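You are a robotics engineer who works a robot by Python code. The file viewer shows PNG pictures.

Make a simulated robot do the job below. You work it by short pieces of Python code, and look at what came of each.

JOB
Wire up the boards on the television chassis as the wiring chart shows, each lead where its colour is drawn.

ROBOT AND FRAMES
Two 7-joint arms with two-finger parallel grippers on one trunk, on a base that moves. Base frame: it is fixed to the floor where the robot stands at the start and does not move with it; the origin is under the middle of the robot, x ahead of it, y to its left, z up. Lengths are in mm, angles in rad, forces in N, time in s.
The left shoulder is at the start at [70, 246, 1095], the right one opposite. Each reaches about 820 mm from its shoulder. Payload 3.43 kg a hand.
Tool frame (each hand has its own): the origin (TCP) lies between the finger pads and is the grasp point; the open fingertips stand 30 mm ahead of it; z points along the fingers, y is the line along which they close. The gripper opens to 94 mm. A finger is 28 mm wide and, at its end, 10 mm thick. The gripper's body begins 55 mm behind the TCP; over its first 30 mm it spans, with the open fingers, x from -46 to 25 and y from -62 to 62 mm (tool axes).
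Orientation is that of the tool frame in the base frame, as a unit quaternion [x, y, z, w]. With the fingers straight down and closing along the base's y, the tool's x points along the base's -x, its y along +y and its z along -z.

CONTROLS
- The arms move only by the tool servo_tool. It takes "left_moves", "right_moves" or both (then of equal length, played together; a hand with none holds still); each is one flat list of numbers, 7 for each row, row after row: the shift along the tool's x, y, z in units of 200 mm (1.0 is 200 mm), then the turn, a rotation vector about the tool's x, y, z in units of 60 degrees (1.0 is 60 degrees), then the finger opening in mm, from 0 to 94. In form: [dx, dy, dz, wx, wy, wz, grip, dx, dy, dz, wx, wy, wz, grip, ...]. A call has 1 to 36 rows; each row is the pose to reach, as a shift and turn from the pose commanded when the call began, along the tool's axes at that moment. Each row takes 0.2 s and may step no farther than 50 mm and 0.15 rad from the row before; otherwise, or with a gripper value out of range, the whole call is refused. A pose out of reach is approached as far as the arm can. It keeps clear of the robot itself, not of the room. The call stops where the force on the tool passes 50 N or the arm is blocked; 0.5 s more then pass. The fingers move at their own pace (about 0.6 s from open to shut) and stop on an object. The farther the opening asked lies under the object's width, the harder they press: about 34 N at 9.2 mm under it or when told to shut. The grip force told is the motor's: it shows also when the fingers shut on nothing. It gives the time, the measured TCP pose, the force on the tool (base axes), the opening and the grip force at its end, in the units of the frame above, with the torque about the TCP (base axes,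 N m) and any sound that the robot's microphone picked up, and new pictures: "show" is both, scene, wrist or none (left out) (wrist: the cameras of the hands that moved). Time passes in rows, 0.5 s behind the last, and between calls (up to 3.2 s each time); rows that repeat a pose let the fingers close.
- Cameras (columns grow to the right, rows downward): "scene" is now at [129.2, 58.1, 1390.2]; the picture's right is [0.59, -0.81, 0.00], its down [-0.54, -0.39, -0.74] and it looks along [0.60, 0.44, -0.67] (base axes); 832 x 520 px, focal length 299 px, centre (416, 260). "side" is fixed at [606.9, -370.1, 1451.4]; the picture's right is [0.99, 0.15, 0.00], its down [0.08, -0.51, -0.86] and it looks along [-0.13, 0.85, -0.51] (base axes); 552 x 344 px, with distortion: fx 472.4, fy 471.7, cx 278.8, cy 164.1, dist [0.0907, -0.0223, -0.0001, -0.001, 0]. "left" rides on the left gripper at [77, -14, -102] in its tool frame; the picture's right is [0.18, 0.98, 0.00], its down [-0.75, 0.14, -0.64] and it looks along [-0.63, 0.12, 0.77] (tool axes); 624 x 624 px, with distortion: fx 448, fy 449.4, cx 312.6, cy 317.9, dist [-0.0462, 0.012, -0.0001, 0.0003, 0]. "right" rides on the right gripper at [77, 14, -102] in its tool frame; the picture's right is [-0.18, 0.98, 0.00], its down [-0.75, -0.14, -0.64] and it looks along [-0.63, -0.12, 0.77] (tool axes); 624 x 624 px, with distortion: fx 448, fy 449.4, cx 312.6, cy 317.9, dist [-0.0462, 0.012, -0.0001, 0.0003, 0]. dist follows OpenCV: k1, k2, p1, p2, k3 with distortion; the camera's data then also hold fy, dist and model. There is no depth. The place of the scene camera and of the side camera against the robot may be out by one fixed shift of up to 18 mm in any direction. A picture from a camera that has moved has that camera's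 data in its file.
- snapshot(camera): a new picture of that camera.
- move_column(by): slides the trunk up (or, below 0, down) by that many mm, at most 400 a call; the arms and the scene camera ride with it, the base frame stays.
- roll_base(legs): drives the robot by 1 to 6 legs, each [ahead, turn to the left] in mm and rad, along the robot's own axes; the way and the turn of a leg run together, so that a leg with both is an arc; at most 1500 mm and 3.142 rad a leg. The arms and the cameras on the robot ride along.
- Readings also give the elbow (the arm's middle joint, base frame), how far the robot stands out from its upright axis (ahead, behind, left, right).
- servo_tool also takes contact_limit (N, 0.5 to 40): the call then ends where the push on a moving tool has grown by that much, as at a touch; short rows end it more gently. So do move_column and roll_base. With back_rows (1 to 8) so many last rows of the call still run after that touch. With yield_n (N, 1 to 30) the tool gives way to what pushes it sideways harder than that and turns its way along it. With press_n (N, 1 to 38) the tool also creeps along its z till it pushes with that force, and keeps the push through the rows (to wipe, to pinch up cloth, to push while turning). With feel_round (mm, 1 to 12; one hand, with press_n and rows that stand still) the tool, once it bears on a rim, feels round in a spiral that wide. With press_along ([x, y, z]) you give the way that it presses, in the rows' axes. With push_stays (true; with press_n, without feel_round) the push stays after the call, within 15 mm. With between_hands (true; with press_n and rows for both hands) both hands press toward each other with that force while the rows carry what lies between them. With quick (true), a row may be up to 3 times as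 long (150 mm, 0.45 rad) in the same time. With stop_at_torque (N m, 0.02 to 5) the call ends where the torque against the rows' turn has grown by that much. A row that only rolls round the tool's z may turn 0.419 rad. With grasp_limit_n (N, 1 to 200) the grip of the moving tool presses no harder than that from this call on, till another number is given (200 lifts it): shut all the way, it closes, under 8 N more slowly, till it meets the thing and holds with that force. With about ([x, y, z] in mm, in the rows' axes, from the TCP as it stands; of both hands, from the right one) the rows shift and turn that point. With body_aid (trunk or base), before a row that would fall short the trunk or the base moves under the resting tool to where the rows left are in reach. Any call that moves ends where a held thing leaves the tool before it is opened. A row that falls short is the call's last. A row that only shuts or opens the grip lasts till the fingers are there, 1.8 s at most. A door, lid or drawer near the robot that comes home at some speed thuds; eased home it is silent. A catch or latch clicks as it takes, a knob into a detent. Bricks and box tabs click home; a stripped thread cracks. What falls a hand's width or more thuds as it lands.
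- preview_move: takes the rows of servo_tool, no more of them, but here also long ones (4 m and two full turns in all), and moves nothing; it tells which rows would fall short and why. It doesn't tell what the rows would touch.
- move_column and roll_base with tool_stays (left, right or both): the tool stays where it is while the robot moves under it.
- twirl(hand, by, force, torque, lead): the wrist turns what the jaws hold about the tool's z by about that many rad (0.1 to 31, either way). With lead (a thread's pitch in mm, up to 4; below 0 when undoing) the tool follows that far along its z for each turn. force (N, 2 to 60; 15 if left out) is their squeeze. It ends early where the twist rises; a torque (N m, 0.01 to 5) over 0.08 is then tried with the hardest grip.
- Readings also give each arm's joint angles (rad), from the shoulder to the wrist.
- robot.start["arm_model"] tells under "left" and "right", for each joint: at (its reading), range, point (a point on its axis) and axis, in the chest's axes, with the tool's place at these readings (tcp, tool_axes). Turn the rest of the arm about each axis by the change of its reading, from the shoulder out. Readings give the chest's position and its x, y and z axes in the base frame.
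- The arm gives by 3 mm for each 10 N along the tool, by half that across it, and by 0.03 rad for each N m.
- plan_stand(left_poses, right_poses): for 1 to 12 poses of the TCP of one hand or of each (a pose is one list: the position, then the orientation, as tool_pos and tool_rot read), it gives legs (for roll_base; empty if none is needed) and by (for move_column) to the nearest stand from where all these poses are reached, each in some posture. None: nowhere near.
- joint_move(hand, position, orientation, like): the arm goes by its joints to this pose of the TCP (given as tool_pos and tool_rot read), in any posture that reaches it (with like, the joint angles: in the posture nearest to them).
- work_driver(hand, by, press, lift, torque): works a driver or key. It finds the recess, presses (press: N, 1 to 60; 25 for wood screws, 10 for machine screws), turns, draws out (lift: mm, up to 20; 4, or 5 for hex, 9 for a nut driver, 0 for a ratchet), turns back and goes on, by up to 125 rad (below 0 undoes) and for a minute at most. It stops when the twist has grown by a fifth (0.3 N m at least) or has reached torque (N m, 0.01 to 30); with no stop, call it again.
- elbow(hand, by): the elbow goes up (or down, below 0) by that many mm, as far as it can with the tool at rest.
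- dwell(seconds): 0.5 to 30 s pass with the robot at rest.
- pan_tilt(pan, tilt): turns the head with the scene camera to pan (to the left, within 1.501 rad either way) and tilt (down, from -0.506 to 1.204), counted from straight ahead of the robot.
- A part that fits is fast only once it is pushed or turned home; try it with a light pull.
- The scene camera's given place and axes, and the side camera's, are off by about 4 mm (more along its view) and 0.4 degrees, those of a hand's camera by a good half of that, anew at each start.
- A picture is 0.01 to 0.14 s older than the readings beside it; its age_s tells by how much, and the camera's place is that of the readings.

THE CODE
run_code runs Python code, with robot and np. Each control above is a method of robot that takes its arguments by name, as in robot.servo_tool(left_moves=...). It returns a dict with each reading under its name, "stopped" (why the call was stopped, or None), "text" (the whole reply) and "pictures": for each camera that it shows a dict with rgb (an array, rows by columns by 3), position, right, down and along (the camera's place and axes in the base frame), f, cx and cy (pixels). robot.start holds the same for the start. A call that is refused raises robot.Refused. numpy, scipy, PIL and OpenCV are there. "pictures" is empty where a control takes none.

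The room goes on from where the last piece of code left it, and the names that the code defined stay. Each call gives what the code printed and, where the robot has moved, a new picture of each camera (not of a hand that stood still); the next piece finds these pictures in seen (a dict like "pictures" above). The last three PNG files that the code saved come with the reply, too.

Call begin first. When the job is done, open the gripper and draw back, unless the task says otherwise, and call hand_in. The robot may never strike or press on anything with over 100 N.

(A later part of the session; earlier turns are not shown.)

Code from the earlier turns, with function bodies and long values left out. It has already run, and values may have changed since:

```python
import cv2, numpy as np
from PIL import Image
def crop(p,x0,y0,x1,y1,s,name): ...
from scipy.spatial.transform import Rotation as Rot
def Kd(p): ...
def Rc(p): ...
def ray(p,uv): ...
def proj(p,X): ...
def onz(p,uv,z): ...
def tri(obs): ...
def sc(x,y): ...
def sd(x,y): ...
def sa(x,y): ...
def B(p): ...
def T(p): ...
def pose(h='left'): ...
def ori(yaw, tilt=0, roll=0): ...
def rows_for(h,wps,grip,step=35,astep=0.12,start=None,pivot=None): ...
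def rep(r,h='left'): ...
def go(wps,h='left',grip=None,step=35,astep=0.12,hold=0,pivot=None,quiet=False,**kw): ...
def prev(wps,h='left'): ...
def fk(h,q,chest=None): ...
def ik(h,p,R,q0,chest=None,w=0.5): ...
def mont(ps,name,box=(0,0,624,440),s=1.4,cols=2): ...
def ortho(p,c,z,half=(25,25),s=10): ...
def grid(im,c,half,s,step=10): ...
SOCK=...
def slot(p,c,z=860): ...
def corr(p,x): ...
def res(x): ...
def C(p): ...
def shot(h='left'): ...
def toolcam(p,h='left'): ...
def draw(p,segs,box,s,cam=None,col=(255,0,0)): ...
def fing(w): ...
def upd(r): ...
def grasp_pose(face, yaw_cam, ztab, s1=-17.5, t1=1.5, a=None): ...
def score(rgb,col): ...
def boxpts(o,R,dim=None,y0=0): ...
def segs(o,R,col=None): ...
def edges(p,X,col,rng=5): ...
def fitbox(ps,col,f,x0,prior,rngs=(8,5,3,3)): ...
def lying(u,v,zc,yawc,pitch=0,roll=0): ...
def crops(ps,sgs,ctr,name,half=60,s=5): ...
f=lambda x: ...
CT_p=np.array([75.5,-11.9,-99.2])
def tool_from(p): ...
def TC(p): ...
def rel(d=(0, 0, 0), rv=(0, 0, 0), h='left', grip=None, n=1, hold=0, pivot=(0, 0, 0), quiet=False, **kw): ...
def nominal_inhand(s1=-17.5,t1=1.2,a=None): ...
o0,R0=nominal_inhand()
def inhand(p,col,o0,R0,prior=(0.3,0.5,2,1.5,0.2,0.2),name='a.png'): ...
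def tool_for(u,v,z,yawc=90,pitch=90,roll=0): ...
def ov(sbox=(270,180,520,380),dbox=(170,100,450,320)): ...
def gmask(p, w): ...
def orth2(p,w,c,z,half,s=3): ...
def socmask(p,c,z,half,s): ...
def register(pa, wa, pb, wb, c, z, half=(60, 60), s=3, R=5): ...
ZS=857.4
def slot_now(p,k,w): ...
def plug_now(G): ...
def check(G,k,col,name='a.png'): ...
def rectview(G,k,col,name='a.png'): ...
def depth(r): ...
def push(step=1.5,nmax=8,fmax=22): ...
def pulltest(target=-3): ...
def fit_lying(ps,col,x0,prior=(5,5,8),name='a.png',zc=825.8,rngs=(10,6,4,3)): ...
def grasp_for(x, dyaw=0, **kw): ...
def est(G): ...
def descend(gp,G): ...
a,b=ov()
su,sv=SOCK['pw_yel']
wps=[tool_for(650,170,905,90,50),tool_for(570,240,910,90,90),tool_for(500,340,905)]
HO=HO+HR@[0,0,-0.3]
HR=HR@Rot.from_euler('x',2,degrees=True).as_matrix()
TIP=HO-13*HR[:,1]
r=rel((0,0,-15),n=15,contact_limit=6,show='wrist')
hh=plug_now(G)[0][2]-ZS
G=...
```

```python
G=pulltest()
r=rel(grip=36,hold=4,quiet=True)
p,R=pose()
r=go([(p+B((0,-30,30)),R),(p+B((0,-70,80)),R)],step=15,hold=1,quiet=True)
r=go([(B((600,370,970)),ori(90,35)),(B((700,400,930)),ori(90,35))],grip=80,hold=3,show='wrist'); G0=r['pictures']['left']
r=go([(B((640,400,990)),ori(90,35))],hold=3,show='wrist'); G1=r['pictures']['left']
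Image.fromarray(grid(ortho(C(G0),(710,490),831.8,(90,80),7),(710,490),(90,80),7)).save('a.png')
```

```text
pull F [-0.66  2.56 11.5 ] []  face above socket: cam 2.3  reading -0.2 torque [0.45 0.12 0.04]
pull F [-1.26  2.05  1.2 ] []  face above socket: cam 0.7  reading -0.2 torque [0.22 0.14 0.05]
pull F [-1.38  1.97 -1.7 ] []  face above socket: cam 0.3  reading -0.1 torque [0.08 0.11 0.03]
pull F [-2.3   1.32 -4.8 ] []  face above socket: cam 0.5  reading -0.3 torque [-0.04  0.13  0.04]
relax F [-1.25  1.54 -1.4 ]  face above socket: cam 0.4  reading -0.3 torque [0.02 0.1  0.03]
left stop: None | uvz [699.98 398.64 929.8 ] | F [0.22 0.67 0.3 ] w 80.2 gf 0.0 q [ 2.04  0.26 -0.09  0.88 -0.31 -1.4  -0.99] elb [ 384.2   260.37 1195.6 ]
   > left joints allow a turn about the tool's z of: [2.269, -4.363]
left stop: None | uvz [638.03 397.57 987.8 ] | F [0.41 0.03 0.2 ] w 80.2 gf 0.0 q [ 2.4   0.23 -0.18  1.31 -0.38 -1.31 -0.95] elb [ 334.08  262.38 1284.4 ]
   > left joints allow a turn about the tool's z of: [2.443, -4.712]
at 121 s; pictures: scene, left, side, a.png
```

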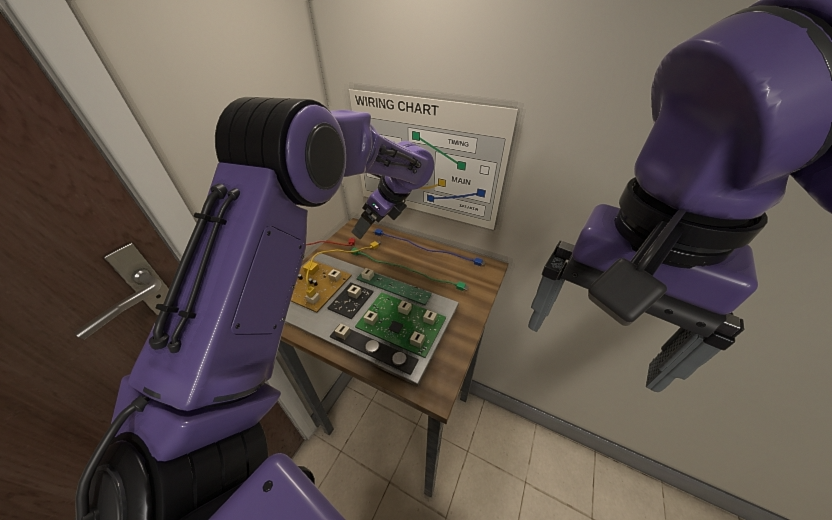

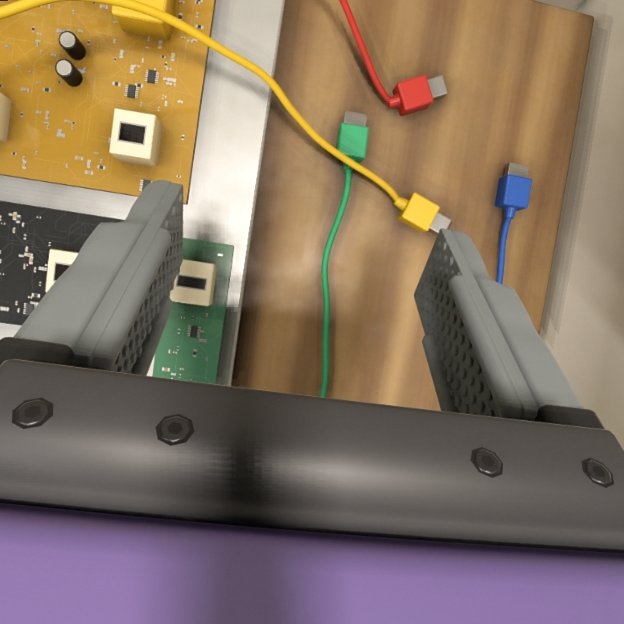

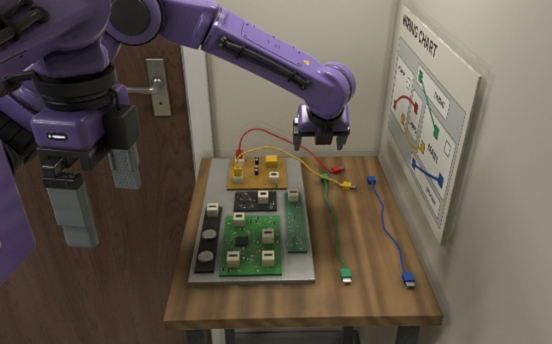

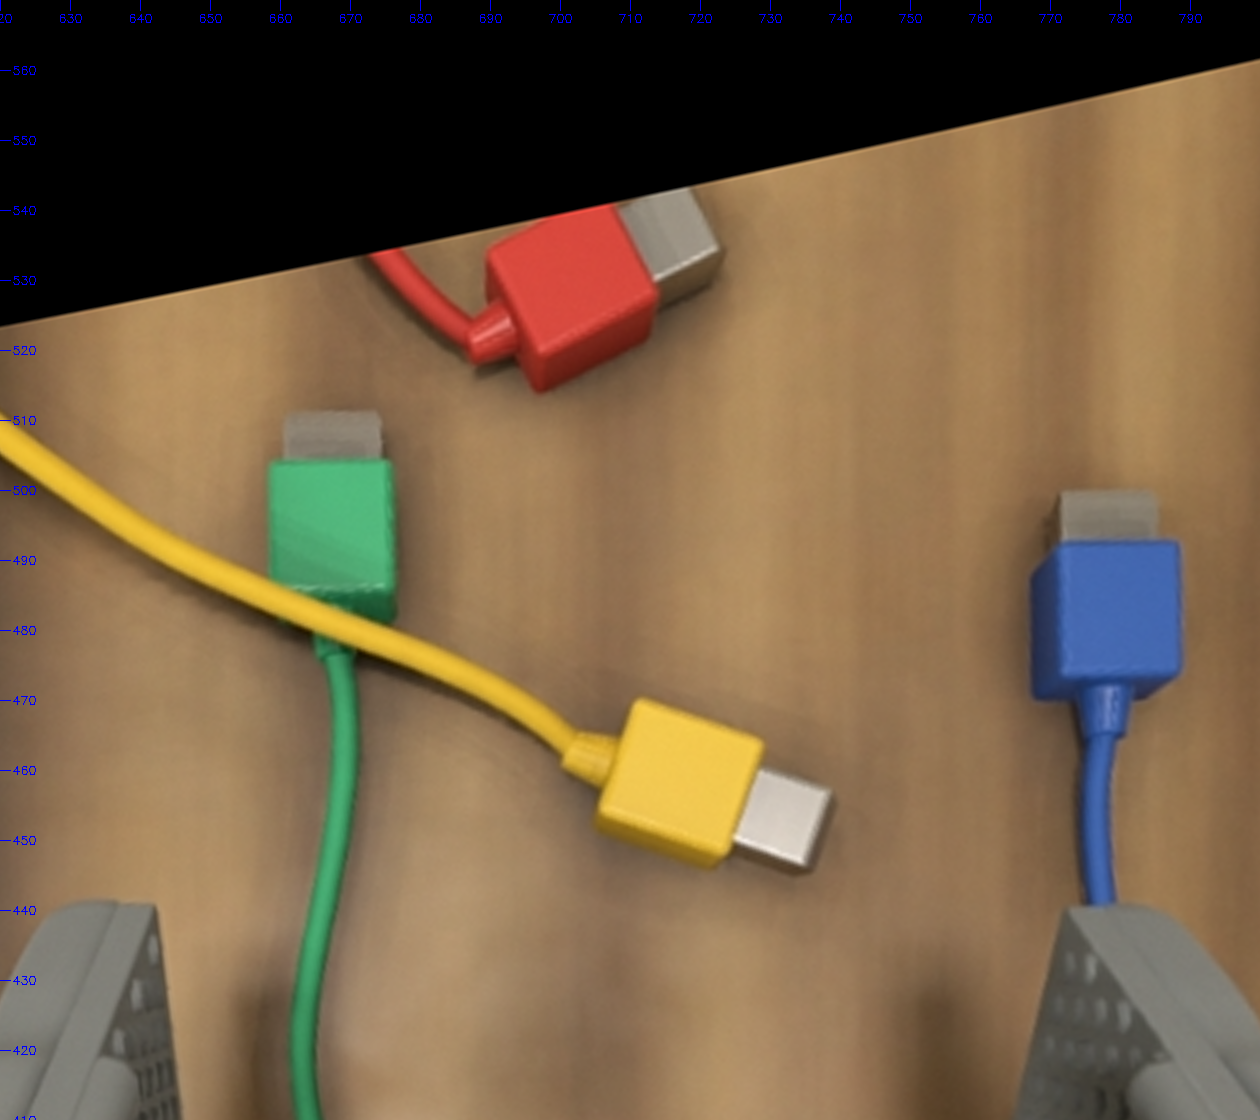

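```python
yL=fit_lying([C(G0),C(G1)],'yellow',(726.6,456.3,160),name=None)
AG=45; o0,R0=nominal_inhand()
gp,gR=grasp_for(yL,186-yL[2])
print(T(gp),'cam',T(gp+gR@CT_p))
wps=[(B((660,410,1010)),ori(130,0)),(B((690,445,990)),ori(186,-45))]
prev(wps+[(gp,gR)])
r=go(wps,grip=40,hold=1,quiet=True)
r=go([(gp+[0,0,45],gR)],step=15,hold=3,contact_limit=4,show='wrist'); G0=r['pictures']['left']
x=fit_lying([C(G0)],'yellow',yL)
a,b=ov()
```

```text
yellow fit [726.81 456.9  161.69] n [11, 12] rms 0.68
[698.69 458.91 852.41] cam [577.08 434.17 869.17]
every row is in reach
left stop: None | uvz [698.72 458.99 897.7 ] | F [1.07 0.32 0.6 ] w 40.4 gf 0.0 q [ 2.44  0.73 -0.21  1.46  0.   -0.06 -0.5 ] elb [ 303.94  397.95 1236.7 ]
   > left joints allow a turn about the tool's z of: [3.665, -4.712]
yellow fit [727.52 456.55 164.23] n [51] rms 0.89
at 130 s; pictures: scene, left, side, a.png, b.png, c.png
```

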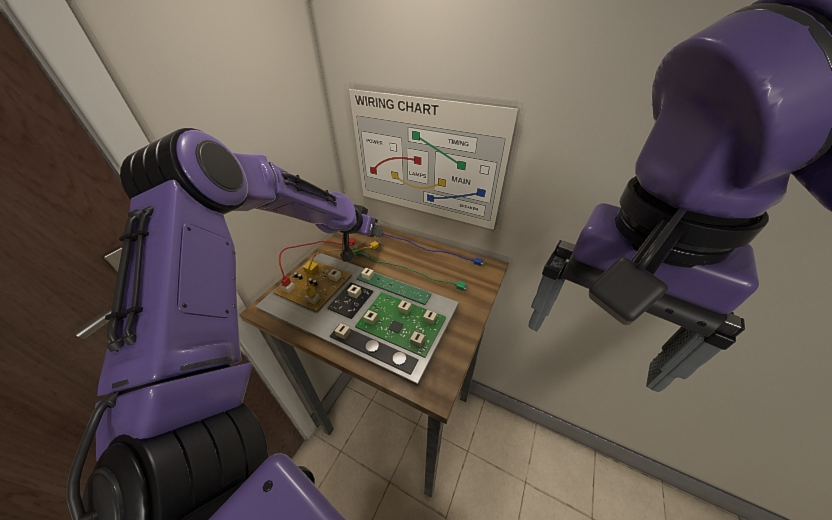

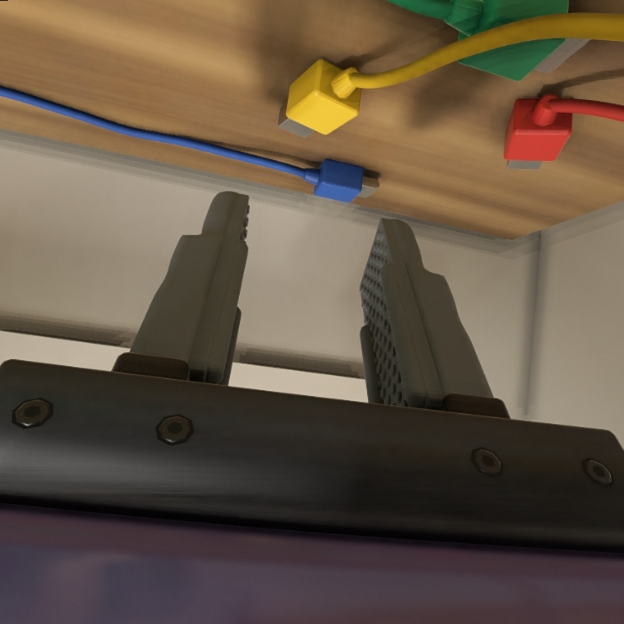

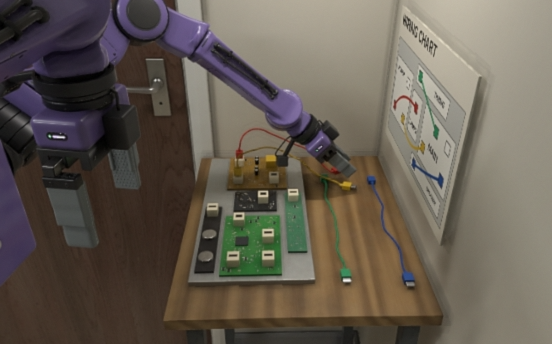

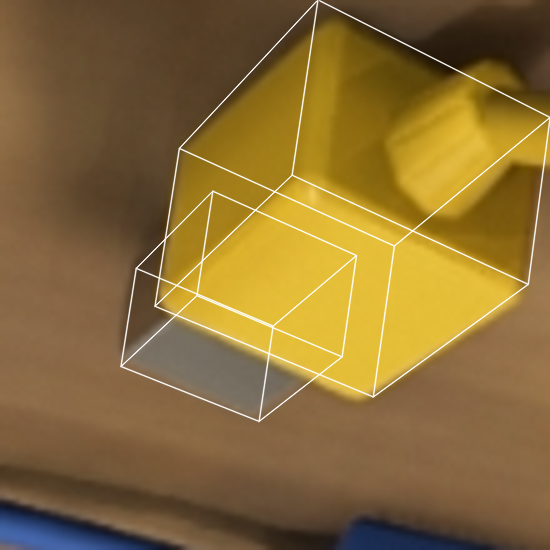

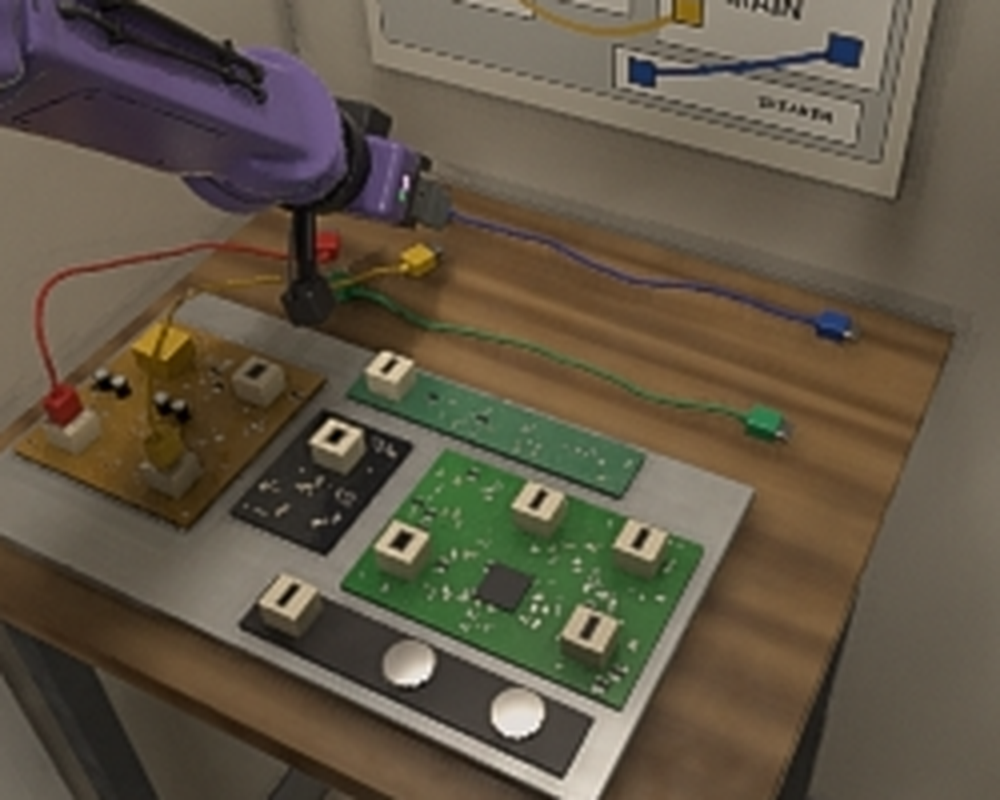

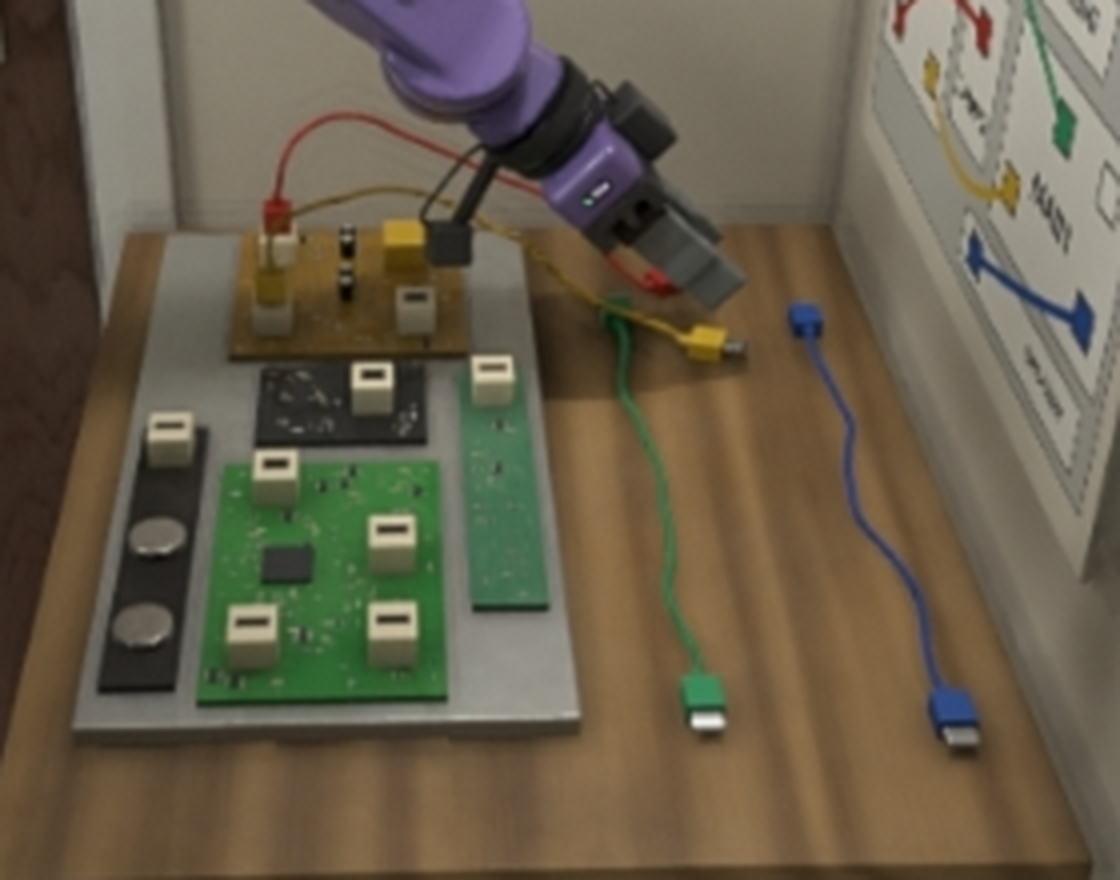

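```python
G1=descend(gp,G0); print(T(est(G1)[0]),T(gp))
r=rel(grip=28,hold=2,quiet=True)
r=rel(grip=18.5,hold=4,show='wrist'); G2=r['pictures']['left']
r=rel(grip=26,hold=3,show='wrist'); G3=r['pictures']['left']
mont([G1,G2,G3],'a.png',box=(230,150,410,300),s=3.2,cols=3)
```

```text
corr [  0.54  -0.02 -45.43]
stopped in row 9 (left hand): the force on the tool changed by as much as was asked; the commanded pose now lies on the row's line, as far along as the tool got corner [710.37 460.42 819.73]
left stop: None | uvz [698.63 458.5  850.5 ] | F [-0.23 -0.16 -0.3 ] w 40.4 gf 0.0 q [ 2.3   0.8  -0.11  1.42 -0.04  0.01 -0.54] elb [ 315.26  407.92 1206.1 ]
   > left joints allow a turn about the tool's z of: [4.189, -5.585]
[698.11 458.68 851.62] [698.69 458.91 852.41]
left stop: None | uvz [699.79 458.7  851.9 ] | F [ 0.24 -0.35 -0.2 ] w 18.5 gf 0.0 q [ 2.3   0.79 -0.11  1.42 -0.04  0.01 -0.54] elb [ 315.26  407.92 1206.1 ]
   > left joints allow a turn about the tool's z of: [4.189, -5.585]
left stop: None | uvz [699.04 458.53 851.6 ] | F [-0.5  -0.52  0.2 ] w 26.5 gf 0.0 q [ 2.3   0.79 -0.11  1.42 -0.04  0.01 -0.54] elb [ 315.26  407.92 1206.1 ]
   > left joints allow a turn about the tool's z of: [4.189, -5.585]
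at 139 s; pictures: scene, left, side, a.png
```

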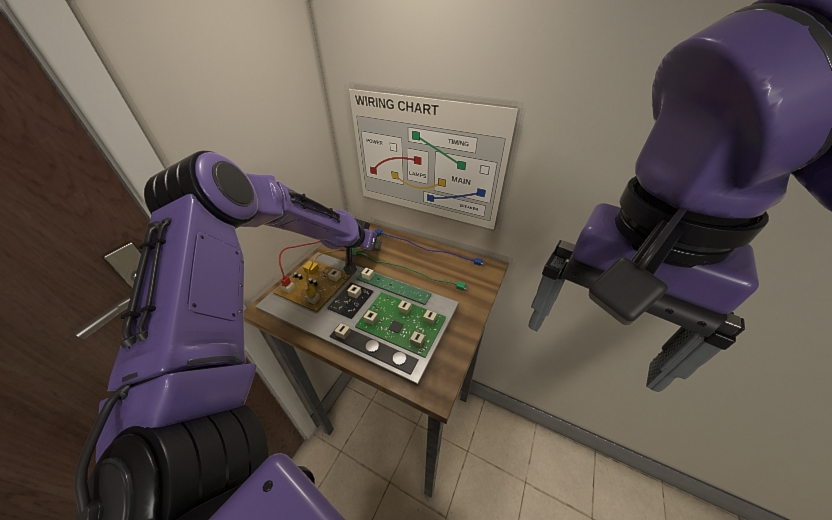

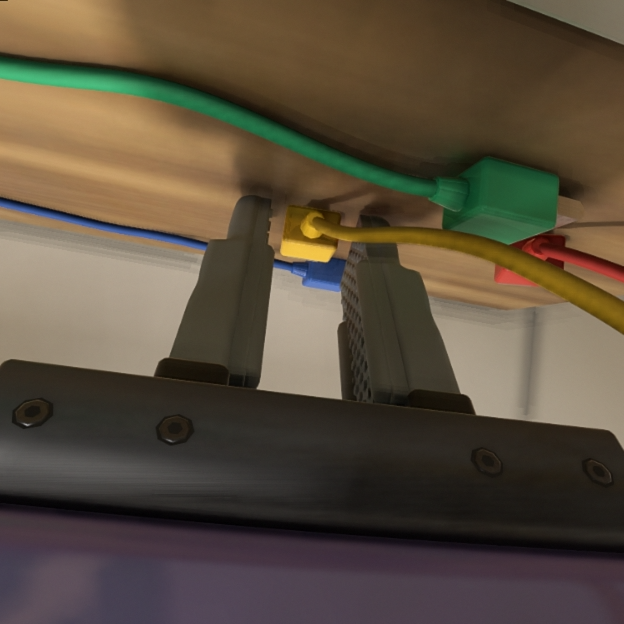

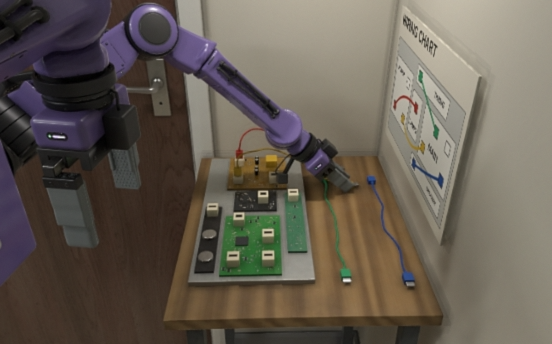

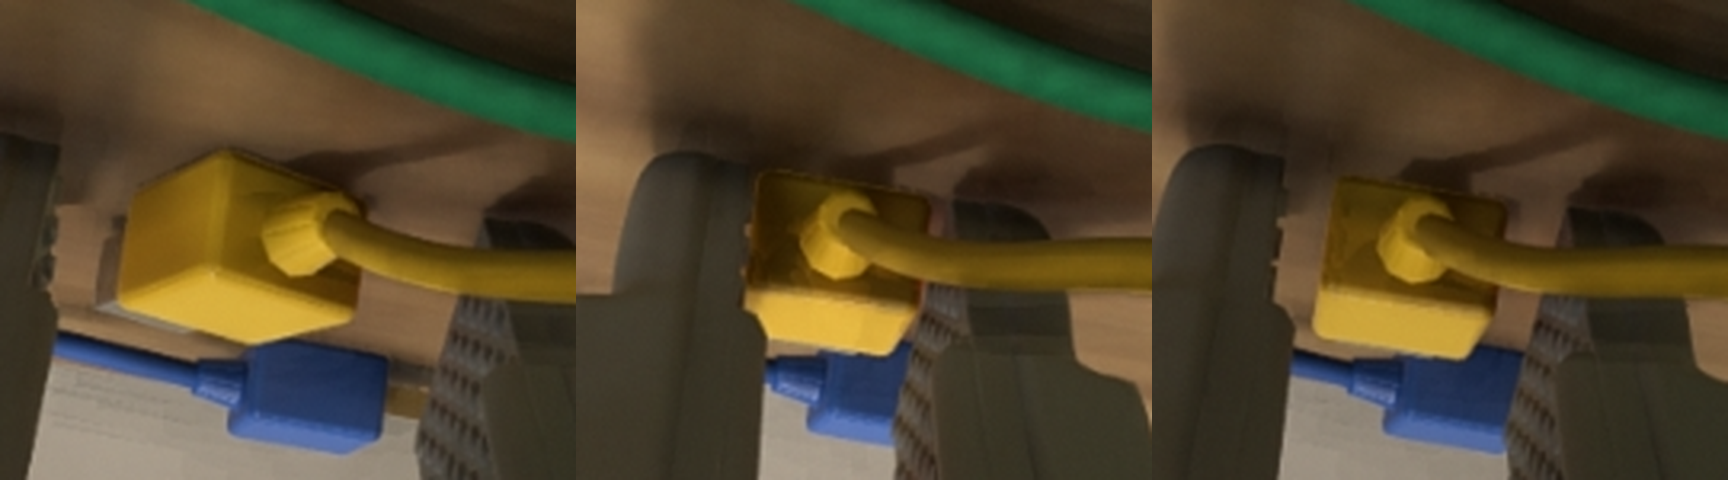

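```python
def offs(G,col,x0,name='a.png'):
    p,R=tool_from(G); zc=T(p+R@[14,0,30])[2]-1.2+6
    f=lambda x: boxpts(*lying(x[0],x[1],zc+x[3],x[2]))
    x=fitbox([C(G)],col,f,np.r_[x0,0],(10,10,5,1.0),rngs=(8,5,3,3))
    o,Rp=lying(x[0],x[1],zc+x[3],x[2]); crops([C(G)],segs(o,Rp,col),o,name,half=55,s=6)
    d=T(o-(p+R@o0)); print('offset from the planned place',d); return x,d
x,d=offs(G3,'yellow',(735,462,186))
```

```text
yellow fit [734.44 463.23 190.92  -0.37] n [25] rms 0.74
offset from the planned place [ 8.63  3.26 -0.4 ]
at 139 s; pictures: a.png
```

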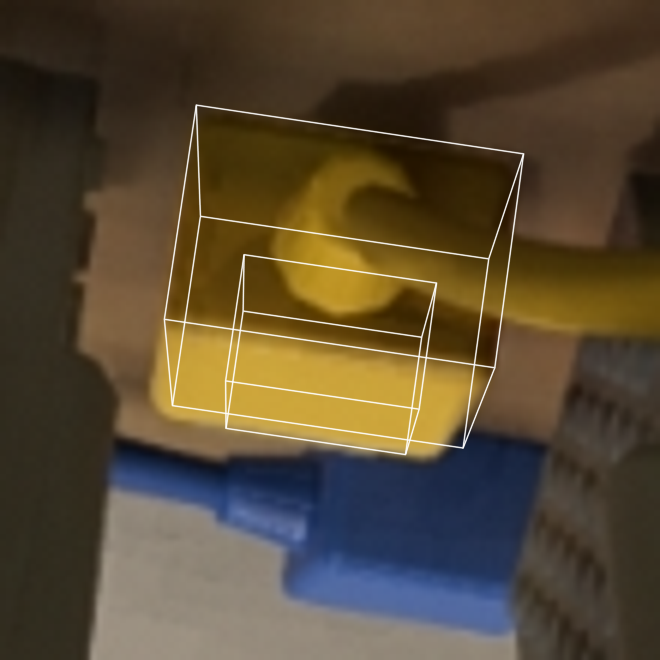

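```python
def score(rgb,col):
    f=rgb.astype(np.float32)+4; R,G,Bl=f[...,0],f[...,1],f[...,2]
    if col=='red': return (R-G)/(R+G)-0.30
    if col=='green': return (G-R)/(R+G)-0.12
    if col=='blue': return (Bl-R)/(Bl+R)-0.12
    if col=='yellow': return (G-Bl)/(G+Bl)-0.43
r=rel(grip=34,hold=2,quiet=True)
r=rel((8,0,45),n=5,hold=3,show='wrist'); G0=r['pictures']['left']
yL=fit_lying([C(G0)],'yellow',(735,461,182))
```

```text
left stop: None | uvz [708.32 458.71 896.4 ] | F [-0.7  -0.49  0.4 ] w 34.4 gf 0.1 q [ 2.39  0.72 -0.18  1.41  0.01 -0.09 -0.48] elb [ 310.63  391.58 1233.  ]
   > left joints allow a turn about the tool's z of: [3.665, -4.538]
yellow fit [731.98 461.77 188.77] n [50] rms 1.01
at 142 s; pictures: scene, left, side, a.png
```

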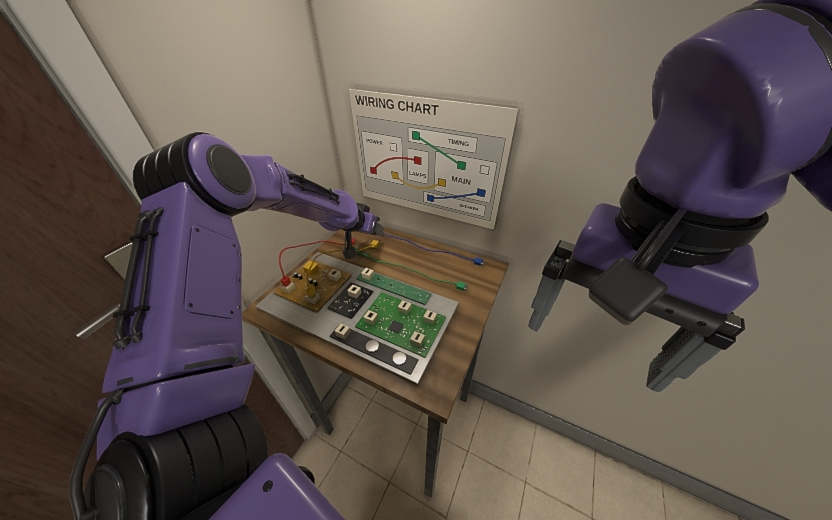

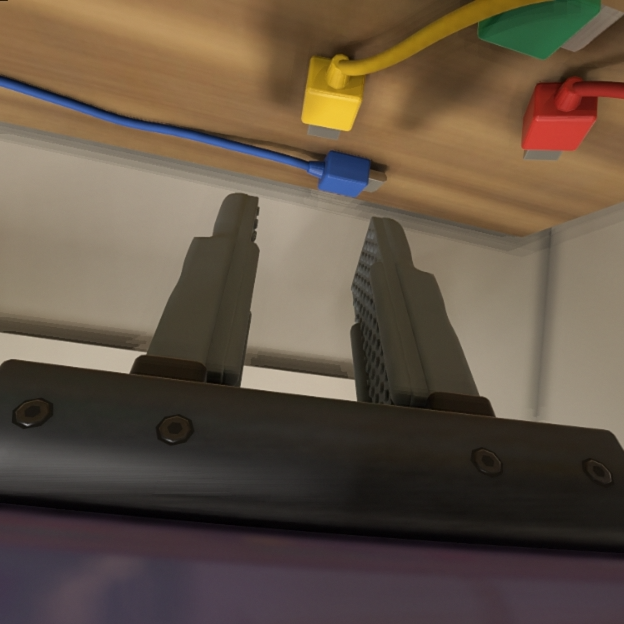

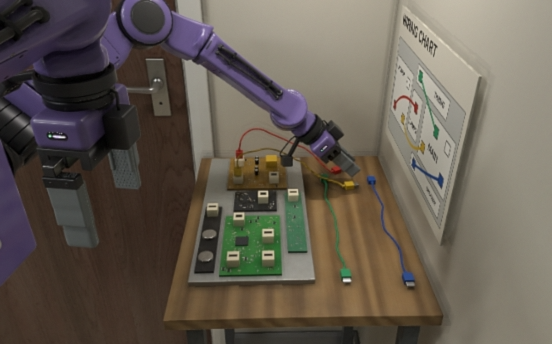

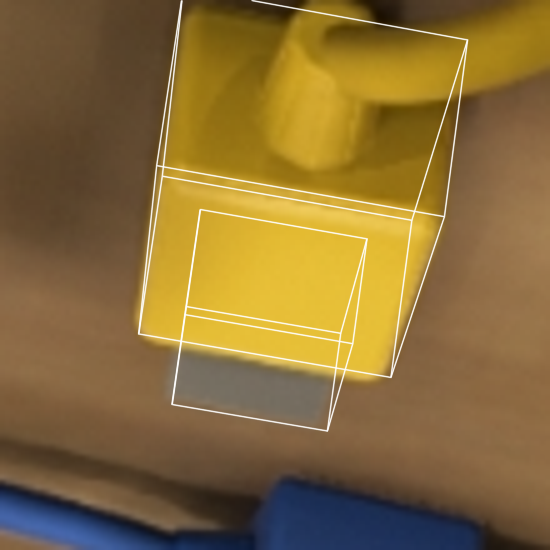

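```python
gp,gR=grasp_for((733.3,461.6,186),0)
G1=descend(gp,G0); print(T(est(G1)[0]),T(gp))
r=rel(grip=0,hold=5,show='wrist'); G2=r['pictures']['left']
r=rel((-25,-8,45),n=6,hold=2,show='wrist'); G=r['pictures']['left']
HO,HR=inhand(G,'yellow',o0,R0,name='a.png')
```

```text
corr [ -3.1    0.26 -44.27]
stopped in row 10 (left hand): the force on the tool changed by as much as was asked; the commanded pose now lies on the row's line, as far along as the tool got corner [714.78 460.44 820.21]
left stop: None | uvz [703.41 459.68 851.8 ] | F [ 0.92  1.16 -1.2 ] w 34.4 gf 0.0 q [ 2.28  0.79 -0.1   1.39 -0.04 -0.   -0.53] elb [ 317.61  406.28 1204.9 ]
   > left joints allow a turn about the tool's z of: [5.236, -5.585]
[702.89 459.52 851.74] [704.64 458.59 852.41]
left stop: None | uvz [703.51 459.66 852.3 ] | F [-0.18  0.13  0.9 ] w 16.9 gf 33.8 q [ 2.28  0.79 -0.1   1.39 -0.04 -0.   -0.53] elb [ 317.61  406.28 1204.9 ]
   > left joints allow a turn about the tool's z of: [5.236, -5.585]
left stop: None | uvz [678.35 451.85 896.7 ] | F [0.58 0.4  0.2 ] w 16.9 gf 34.2 q [ 2.51  0.72 -0.26  1.57 -0.03  0.   -0.5 ] elb [ 291.24  395.63 1251.7 ]
   > left joints allow a turn about the tool's z of: [4.014, -5.585]
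yellow fit [-0.46 -0.15  0.46  3.17 -0.04  0.  ] n [23] rms 0.47
at 151 s; pictures: scene, left, side, a.png
```

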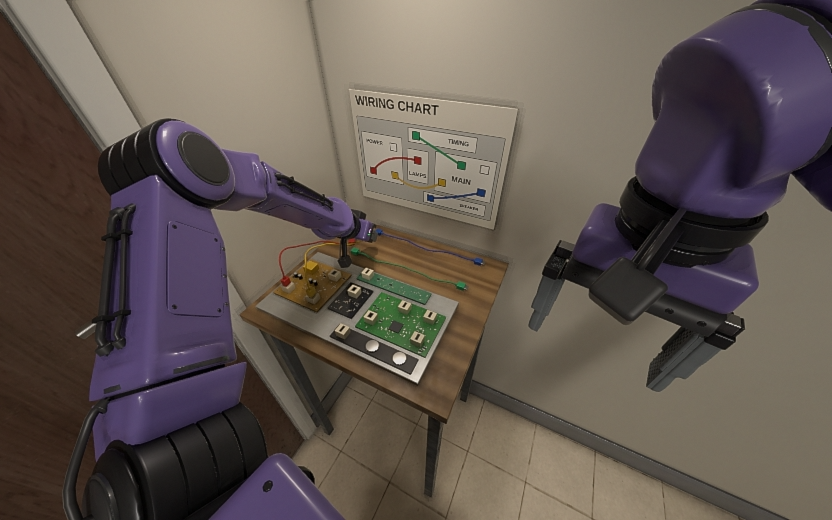

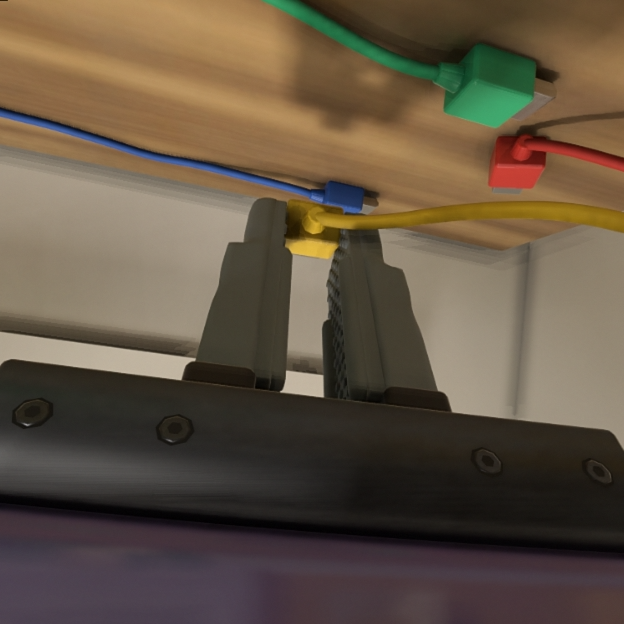

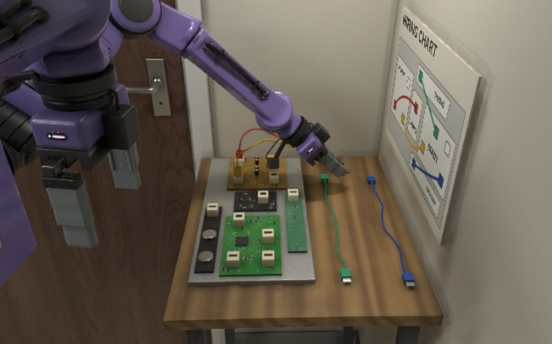

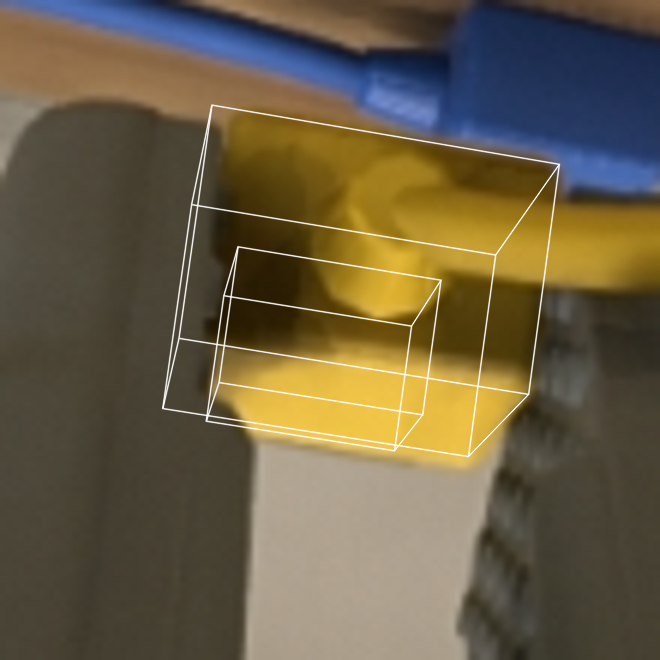

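```python
HO,HR=o0+R0@[0,0,0.6],R0.copy()
su,sv=SOCK['m_yel']
wps=[tool_for(680,430,890,180,25),tool_for(620,365,905,150,65),tool_for(545,310,905,115,90),tool_for(su,sv,893)]
prev(wps)
r=go(wps,step=20,astep=0.11,hold=1,pivot=HO,quiet=True)
r=go([tool_for(su,sv,878)],step=8,hold=3,show='wrist'); G=r['pictures']['left']
rectview(G,'m_yel','yellow'); crops([TC(G)],segs(HO,HR),HO,'b.png',half=55,s=6)
crop(shot('side'),170,100,450,320,4,'c.png')
```

```text
every row is in reach
left stop: None | uvz [470.4  284.76 907.4 ] | F [ 0.69 -0.12  0.  ] w 16.8 gf 34.1 q [ 2.57 -0.14 -0.01  2.07 -0.57 -1.07 -0.37] elb [ 282.71  159.08 1321.3 ]
   > left joints allow a turn about the tool's z of: [3.84, -0.524]
tip [469.76 309.45 867.15]
at 157 s; pictures: scene, left, side, a.png, b.png, c.png
```

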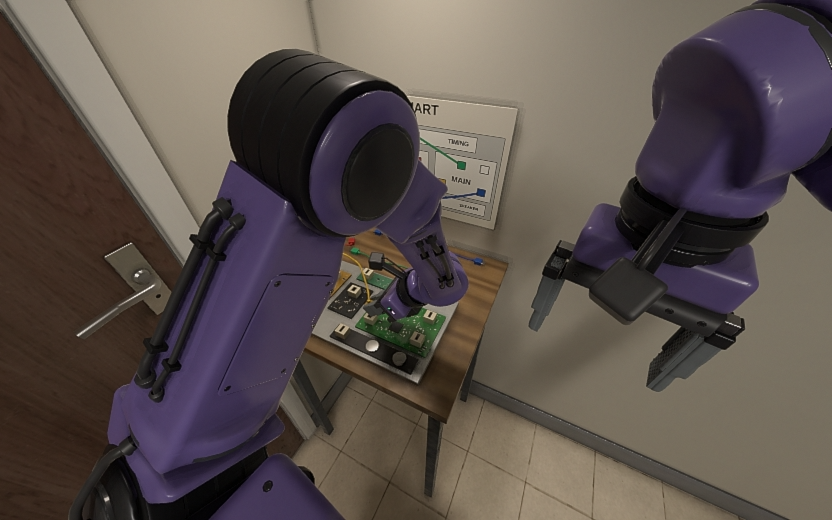

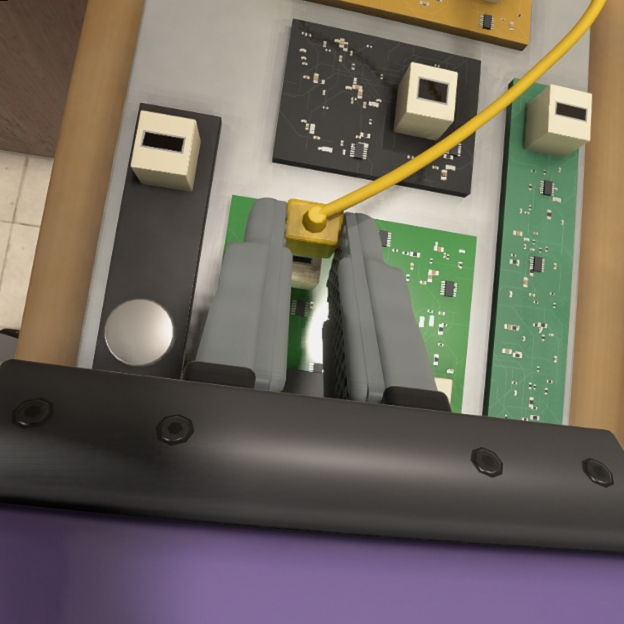

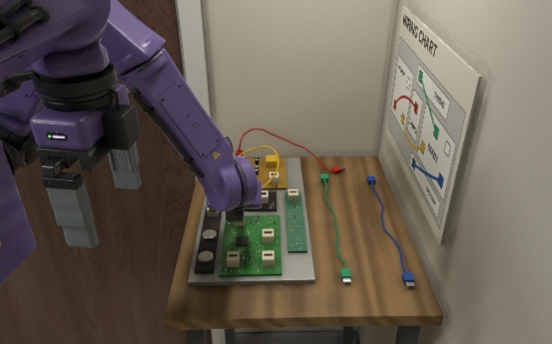

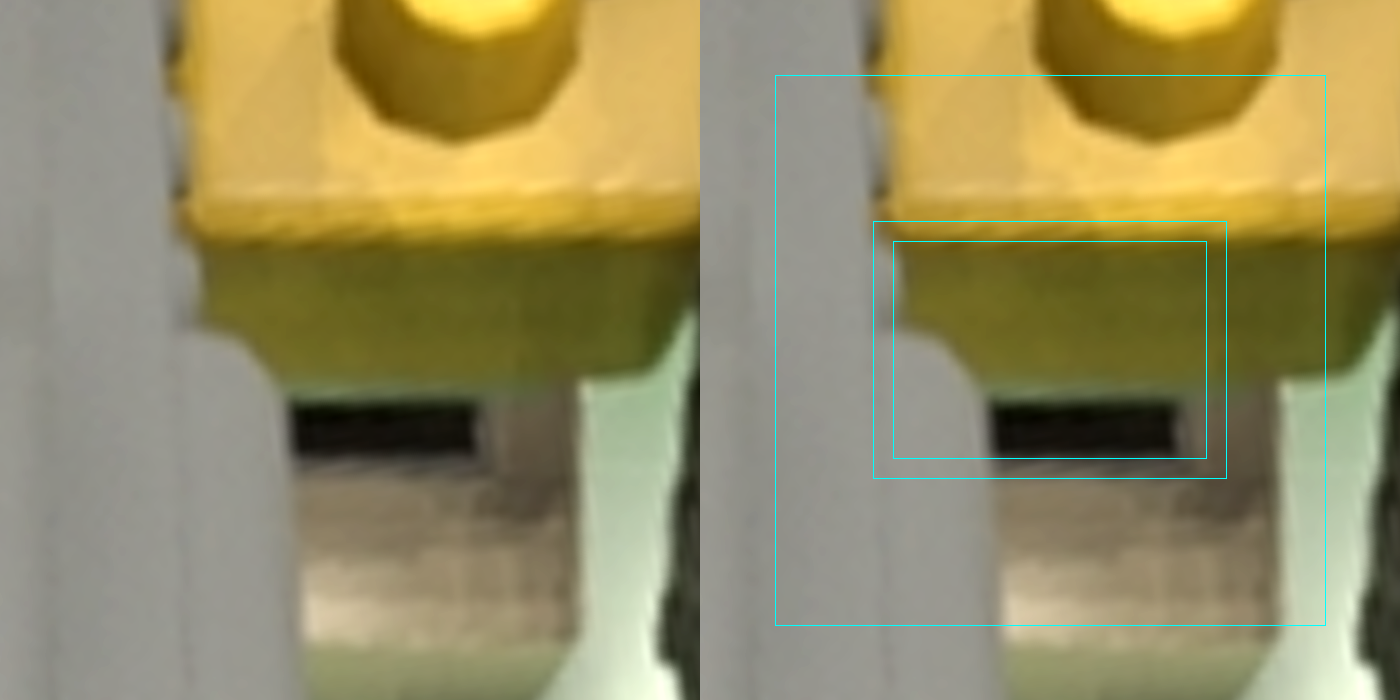

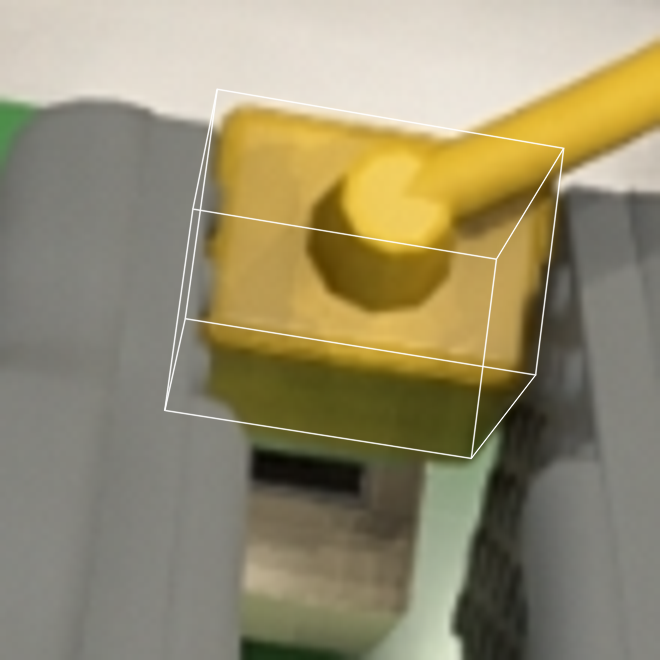

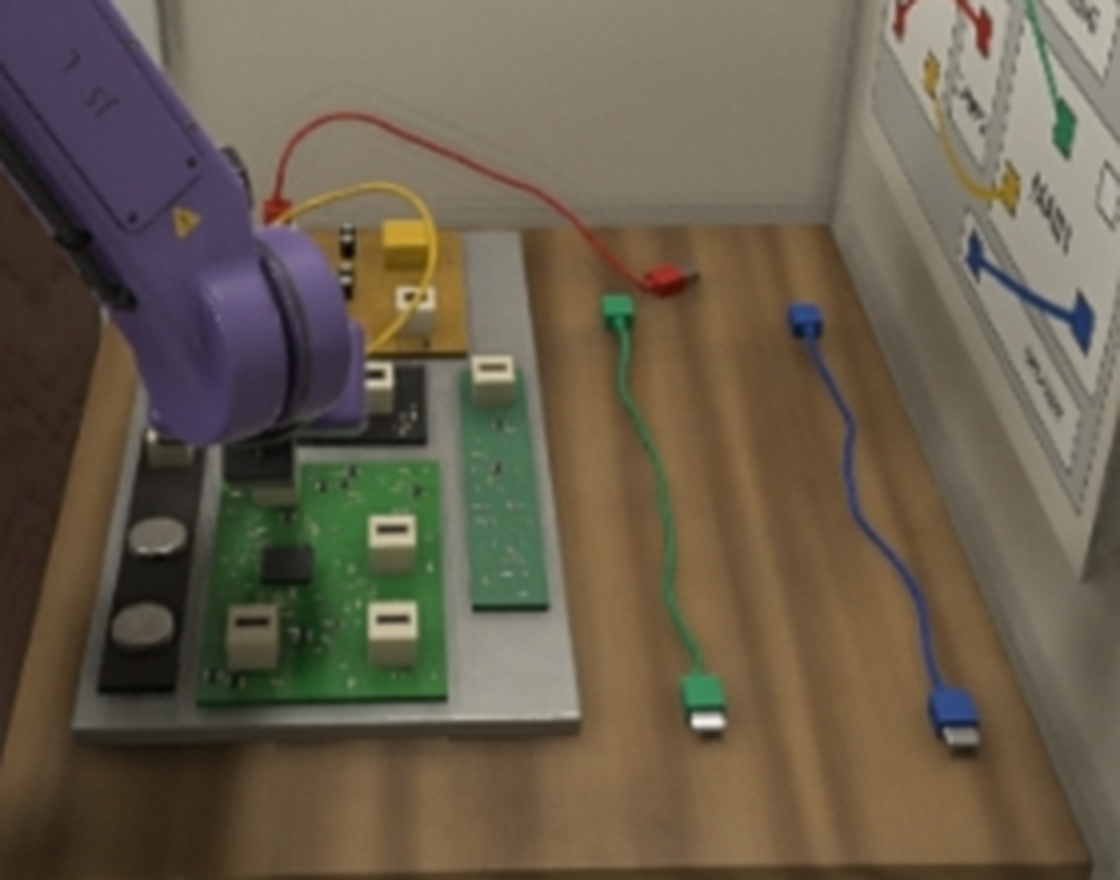

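```python
r=rel((-30,-120,0),h='right',n=6,quiet=False)
wps=[tool_for(468,280,905),tool_for(460,225,915),tool_for(400,235,930),tool_for(395,290,940),tool_for(430,320,925),tool_for(su,sv,895)]
prev(wps)
r=go(wps,step=18,hold=2,pivot=HO,contact_limit=6,show='wrist'); G=r['pictures']['left']
a,b=ov()
```

```text
right stop: None | uvz [ 323.72 -171.3  1167.8 ] | F [-0.49  0.7   0.4 ] w 94.0 gf 0.0 q [ 2.44  0.71  1.44  1.93  1.58  2.18 -2.66] elb [ 151.67 -446.64 1273.5 ]
   > right joints allow a turn about the tool's z of: [5.585, -0.349]
every row is in reach
left stop: None | uvz [469.4  283.11 922.9 ] | F [-0.38 -0.44  0.4 ] w 16.8 gf 33.9 q [ 2.62  0.01  0.05  2.08 -0.64 -1.22 -0.27] elb [ 279.7   200.44 1332.9 ]
   > left joints allow a turn about the tool's z of: [3.84, -1.047]
at 172 s; pictures: scene, right, left, side, b.png, c.png
```

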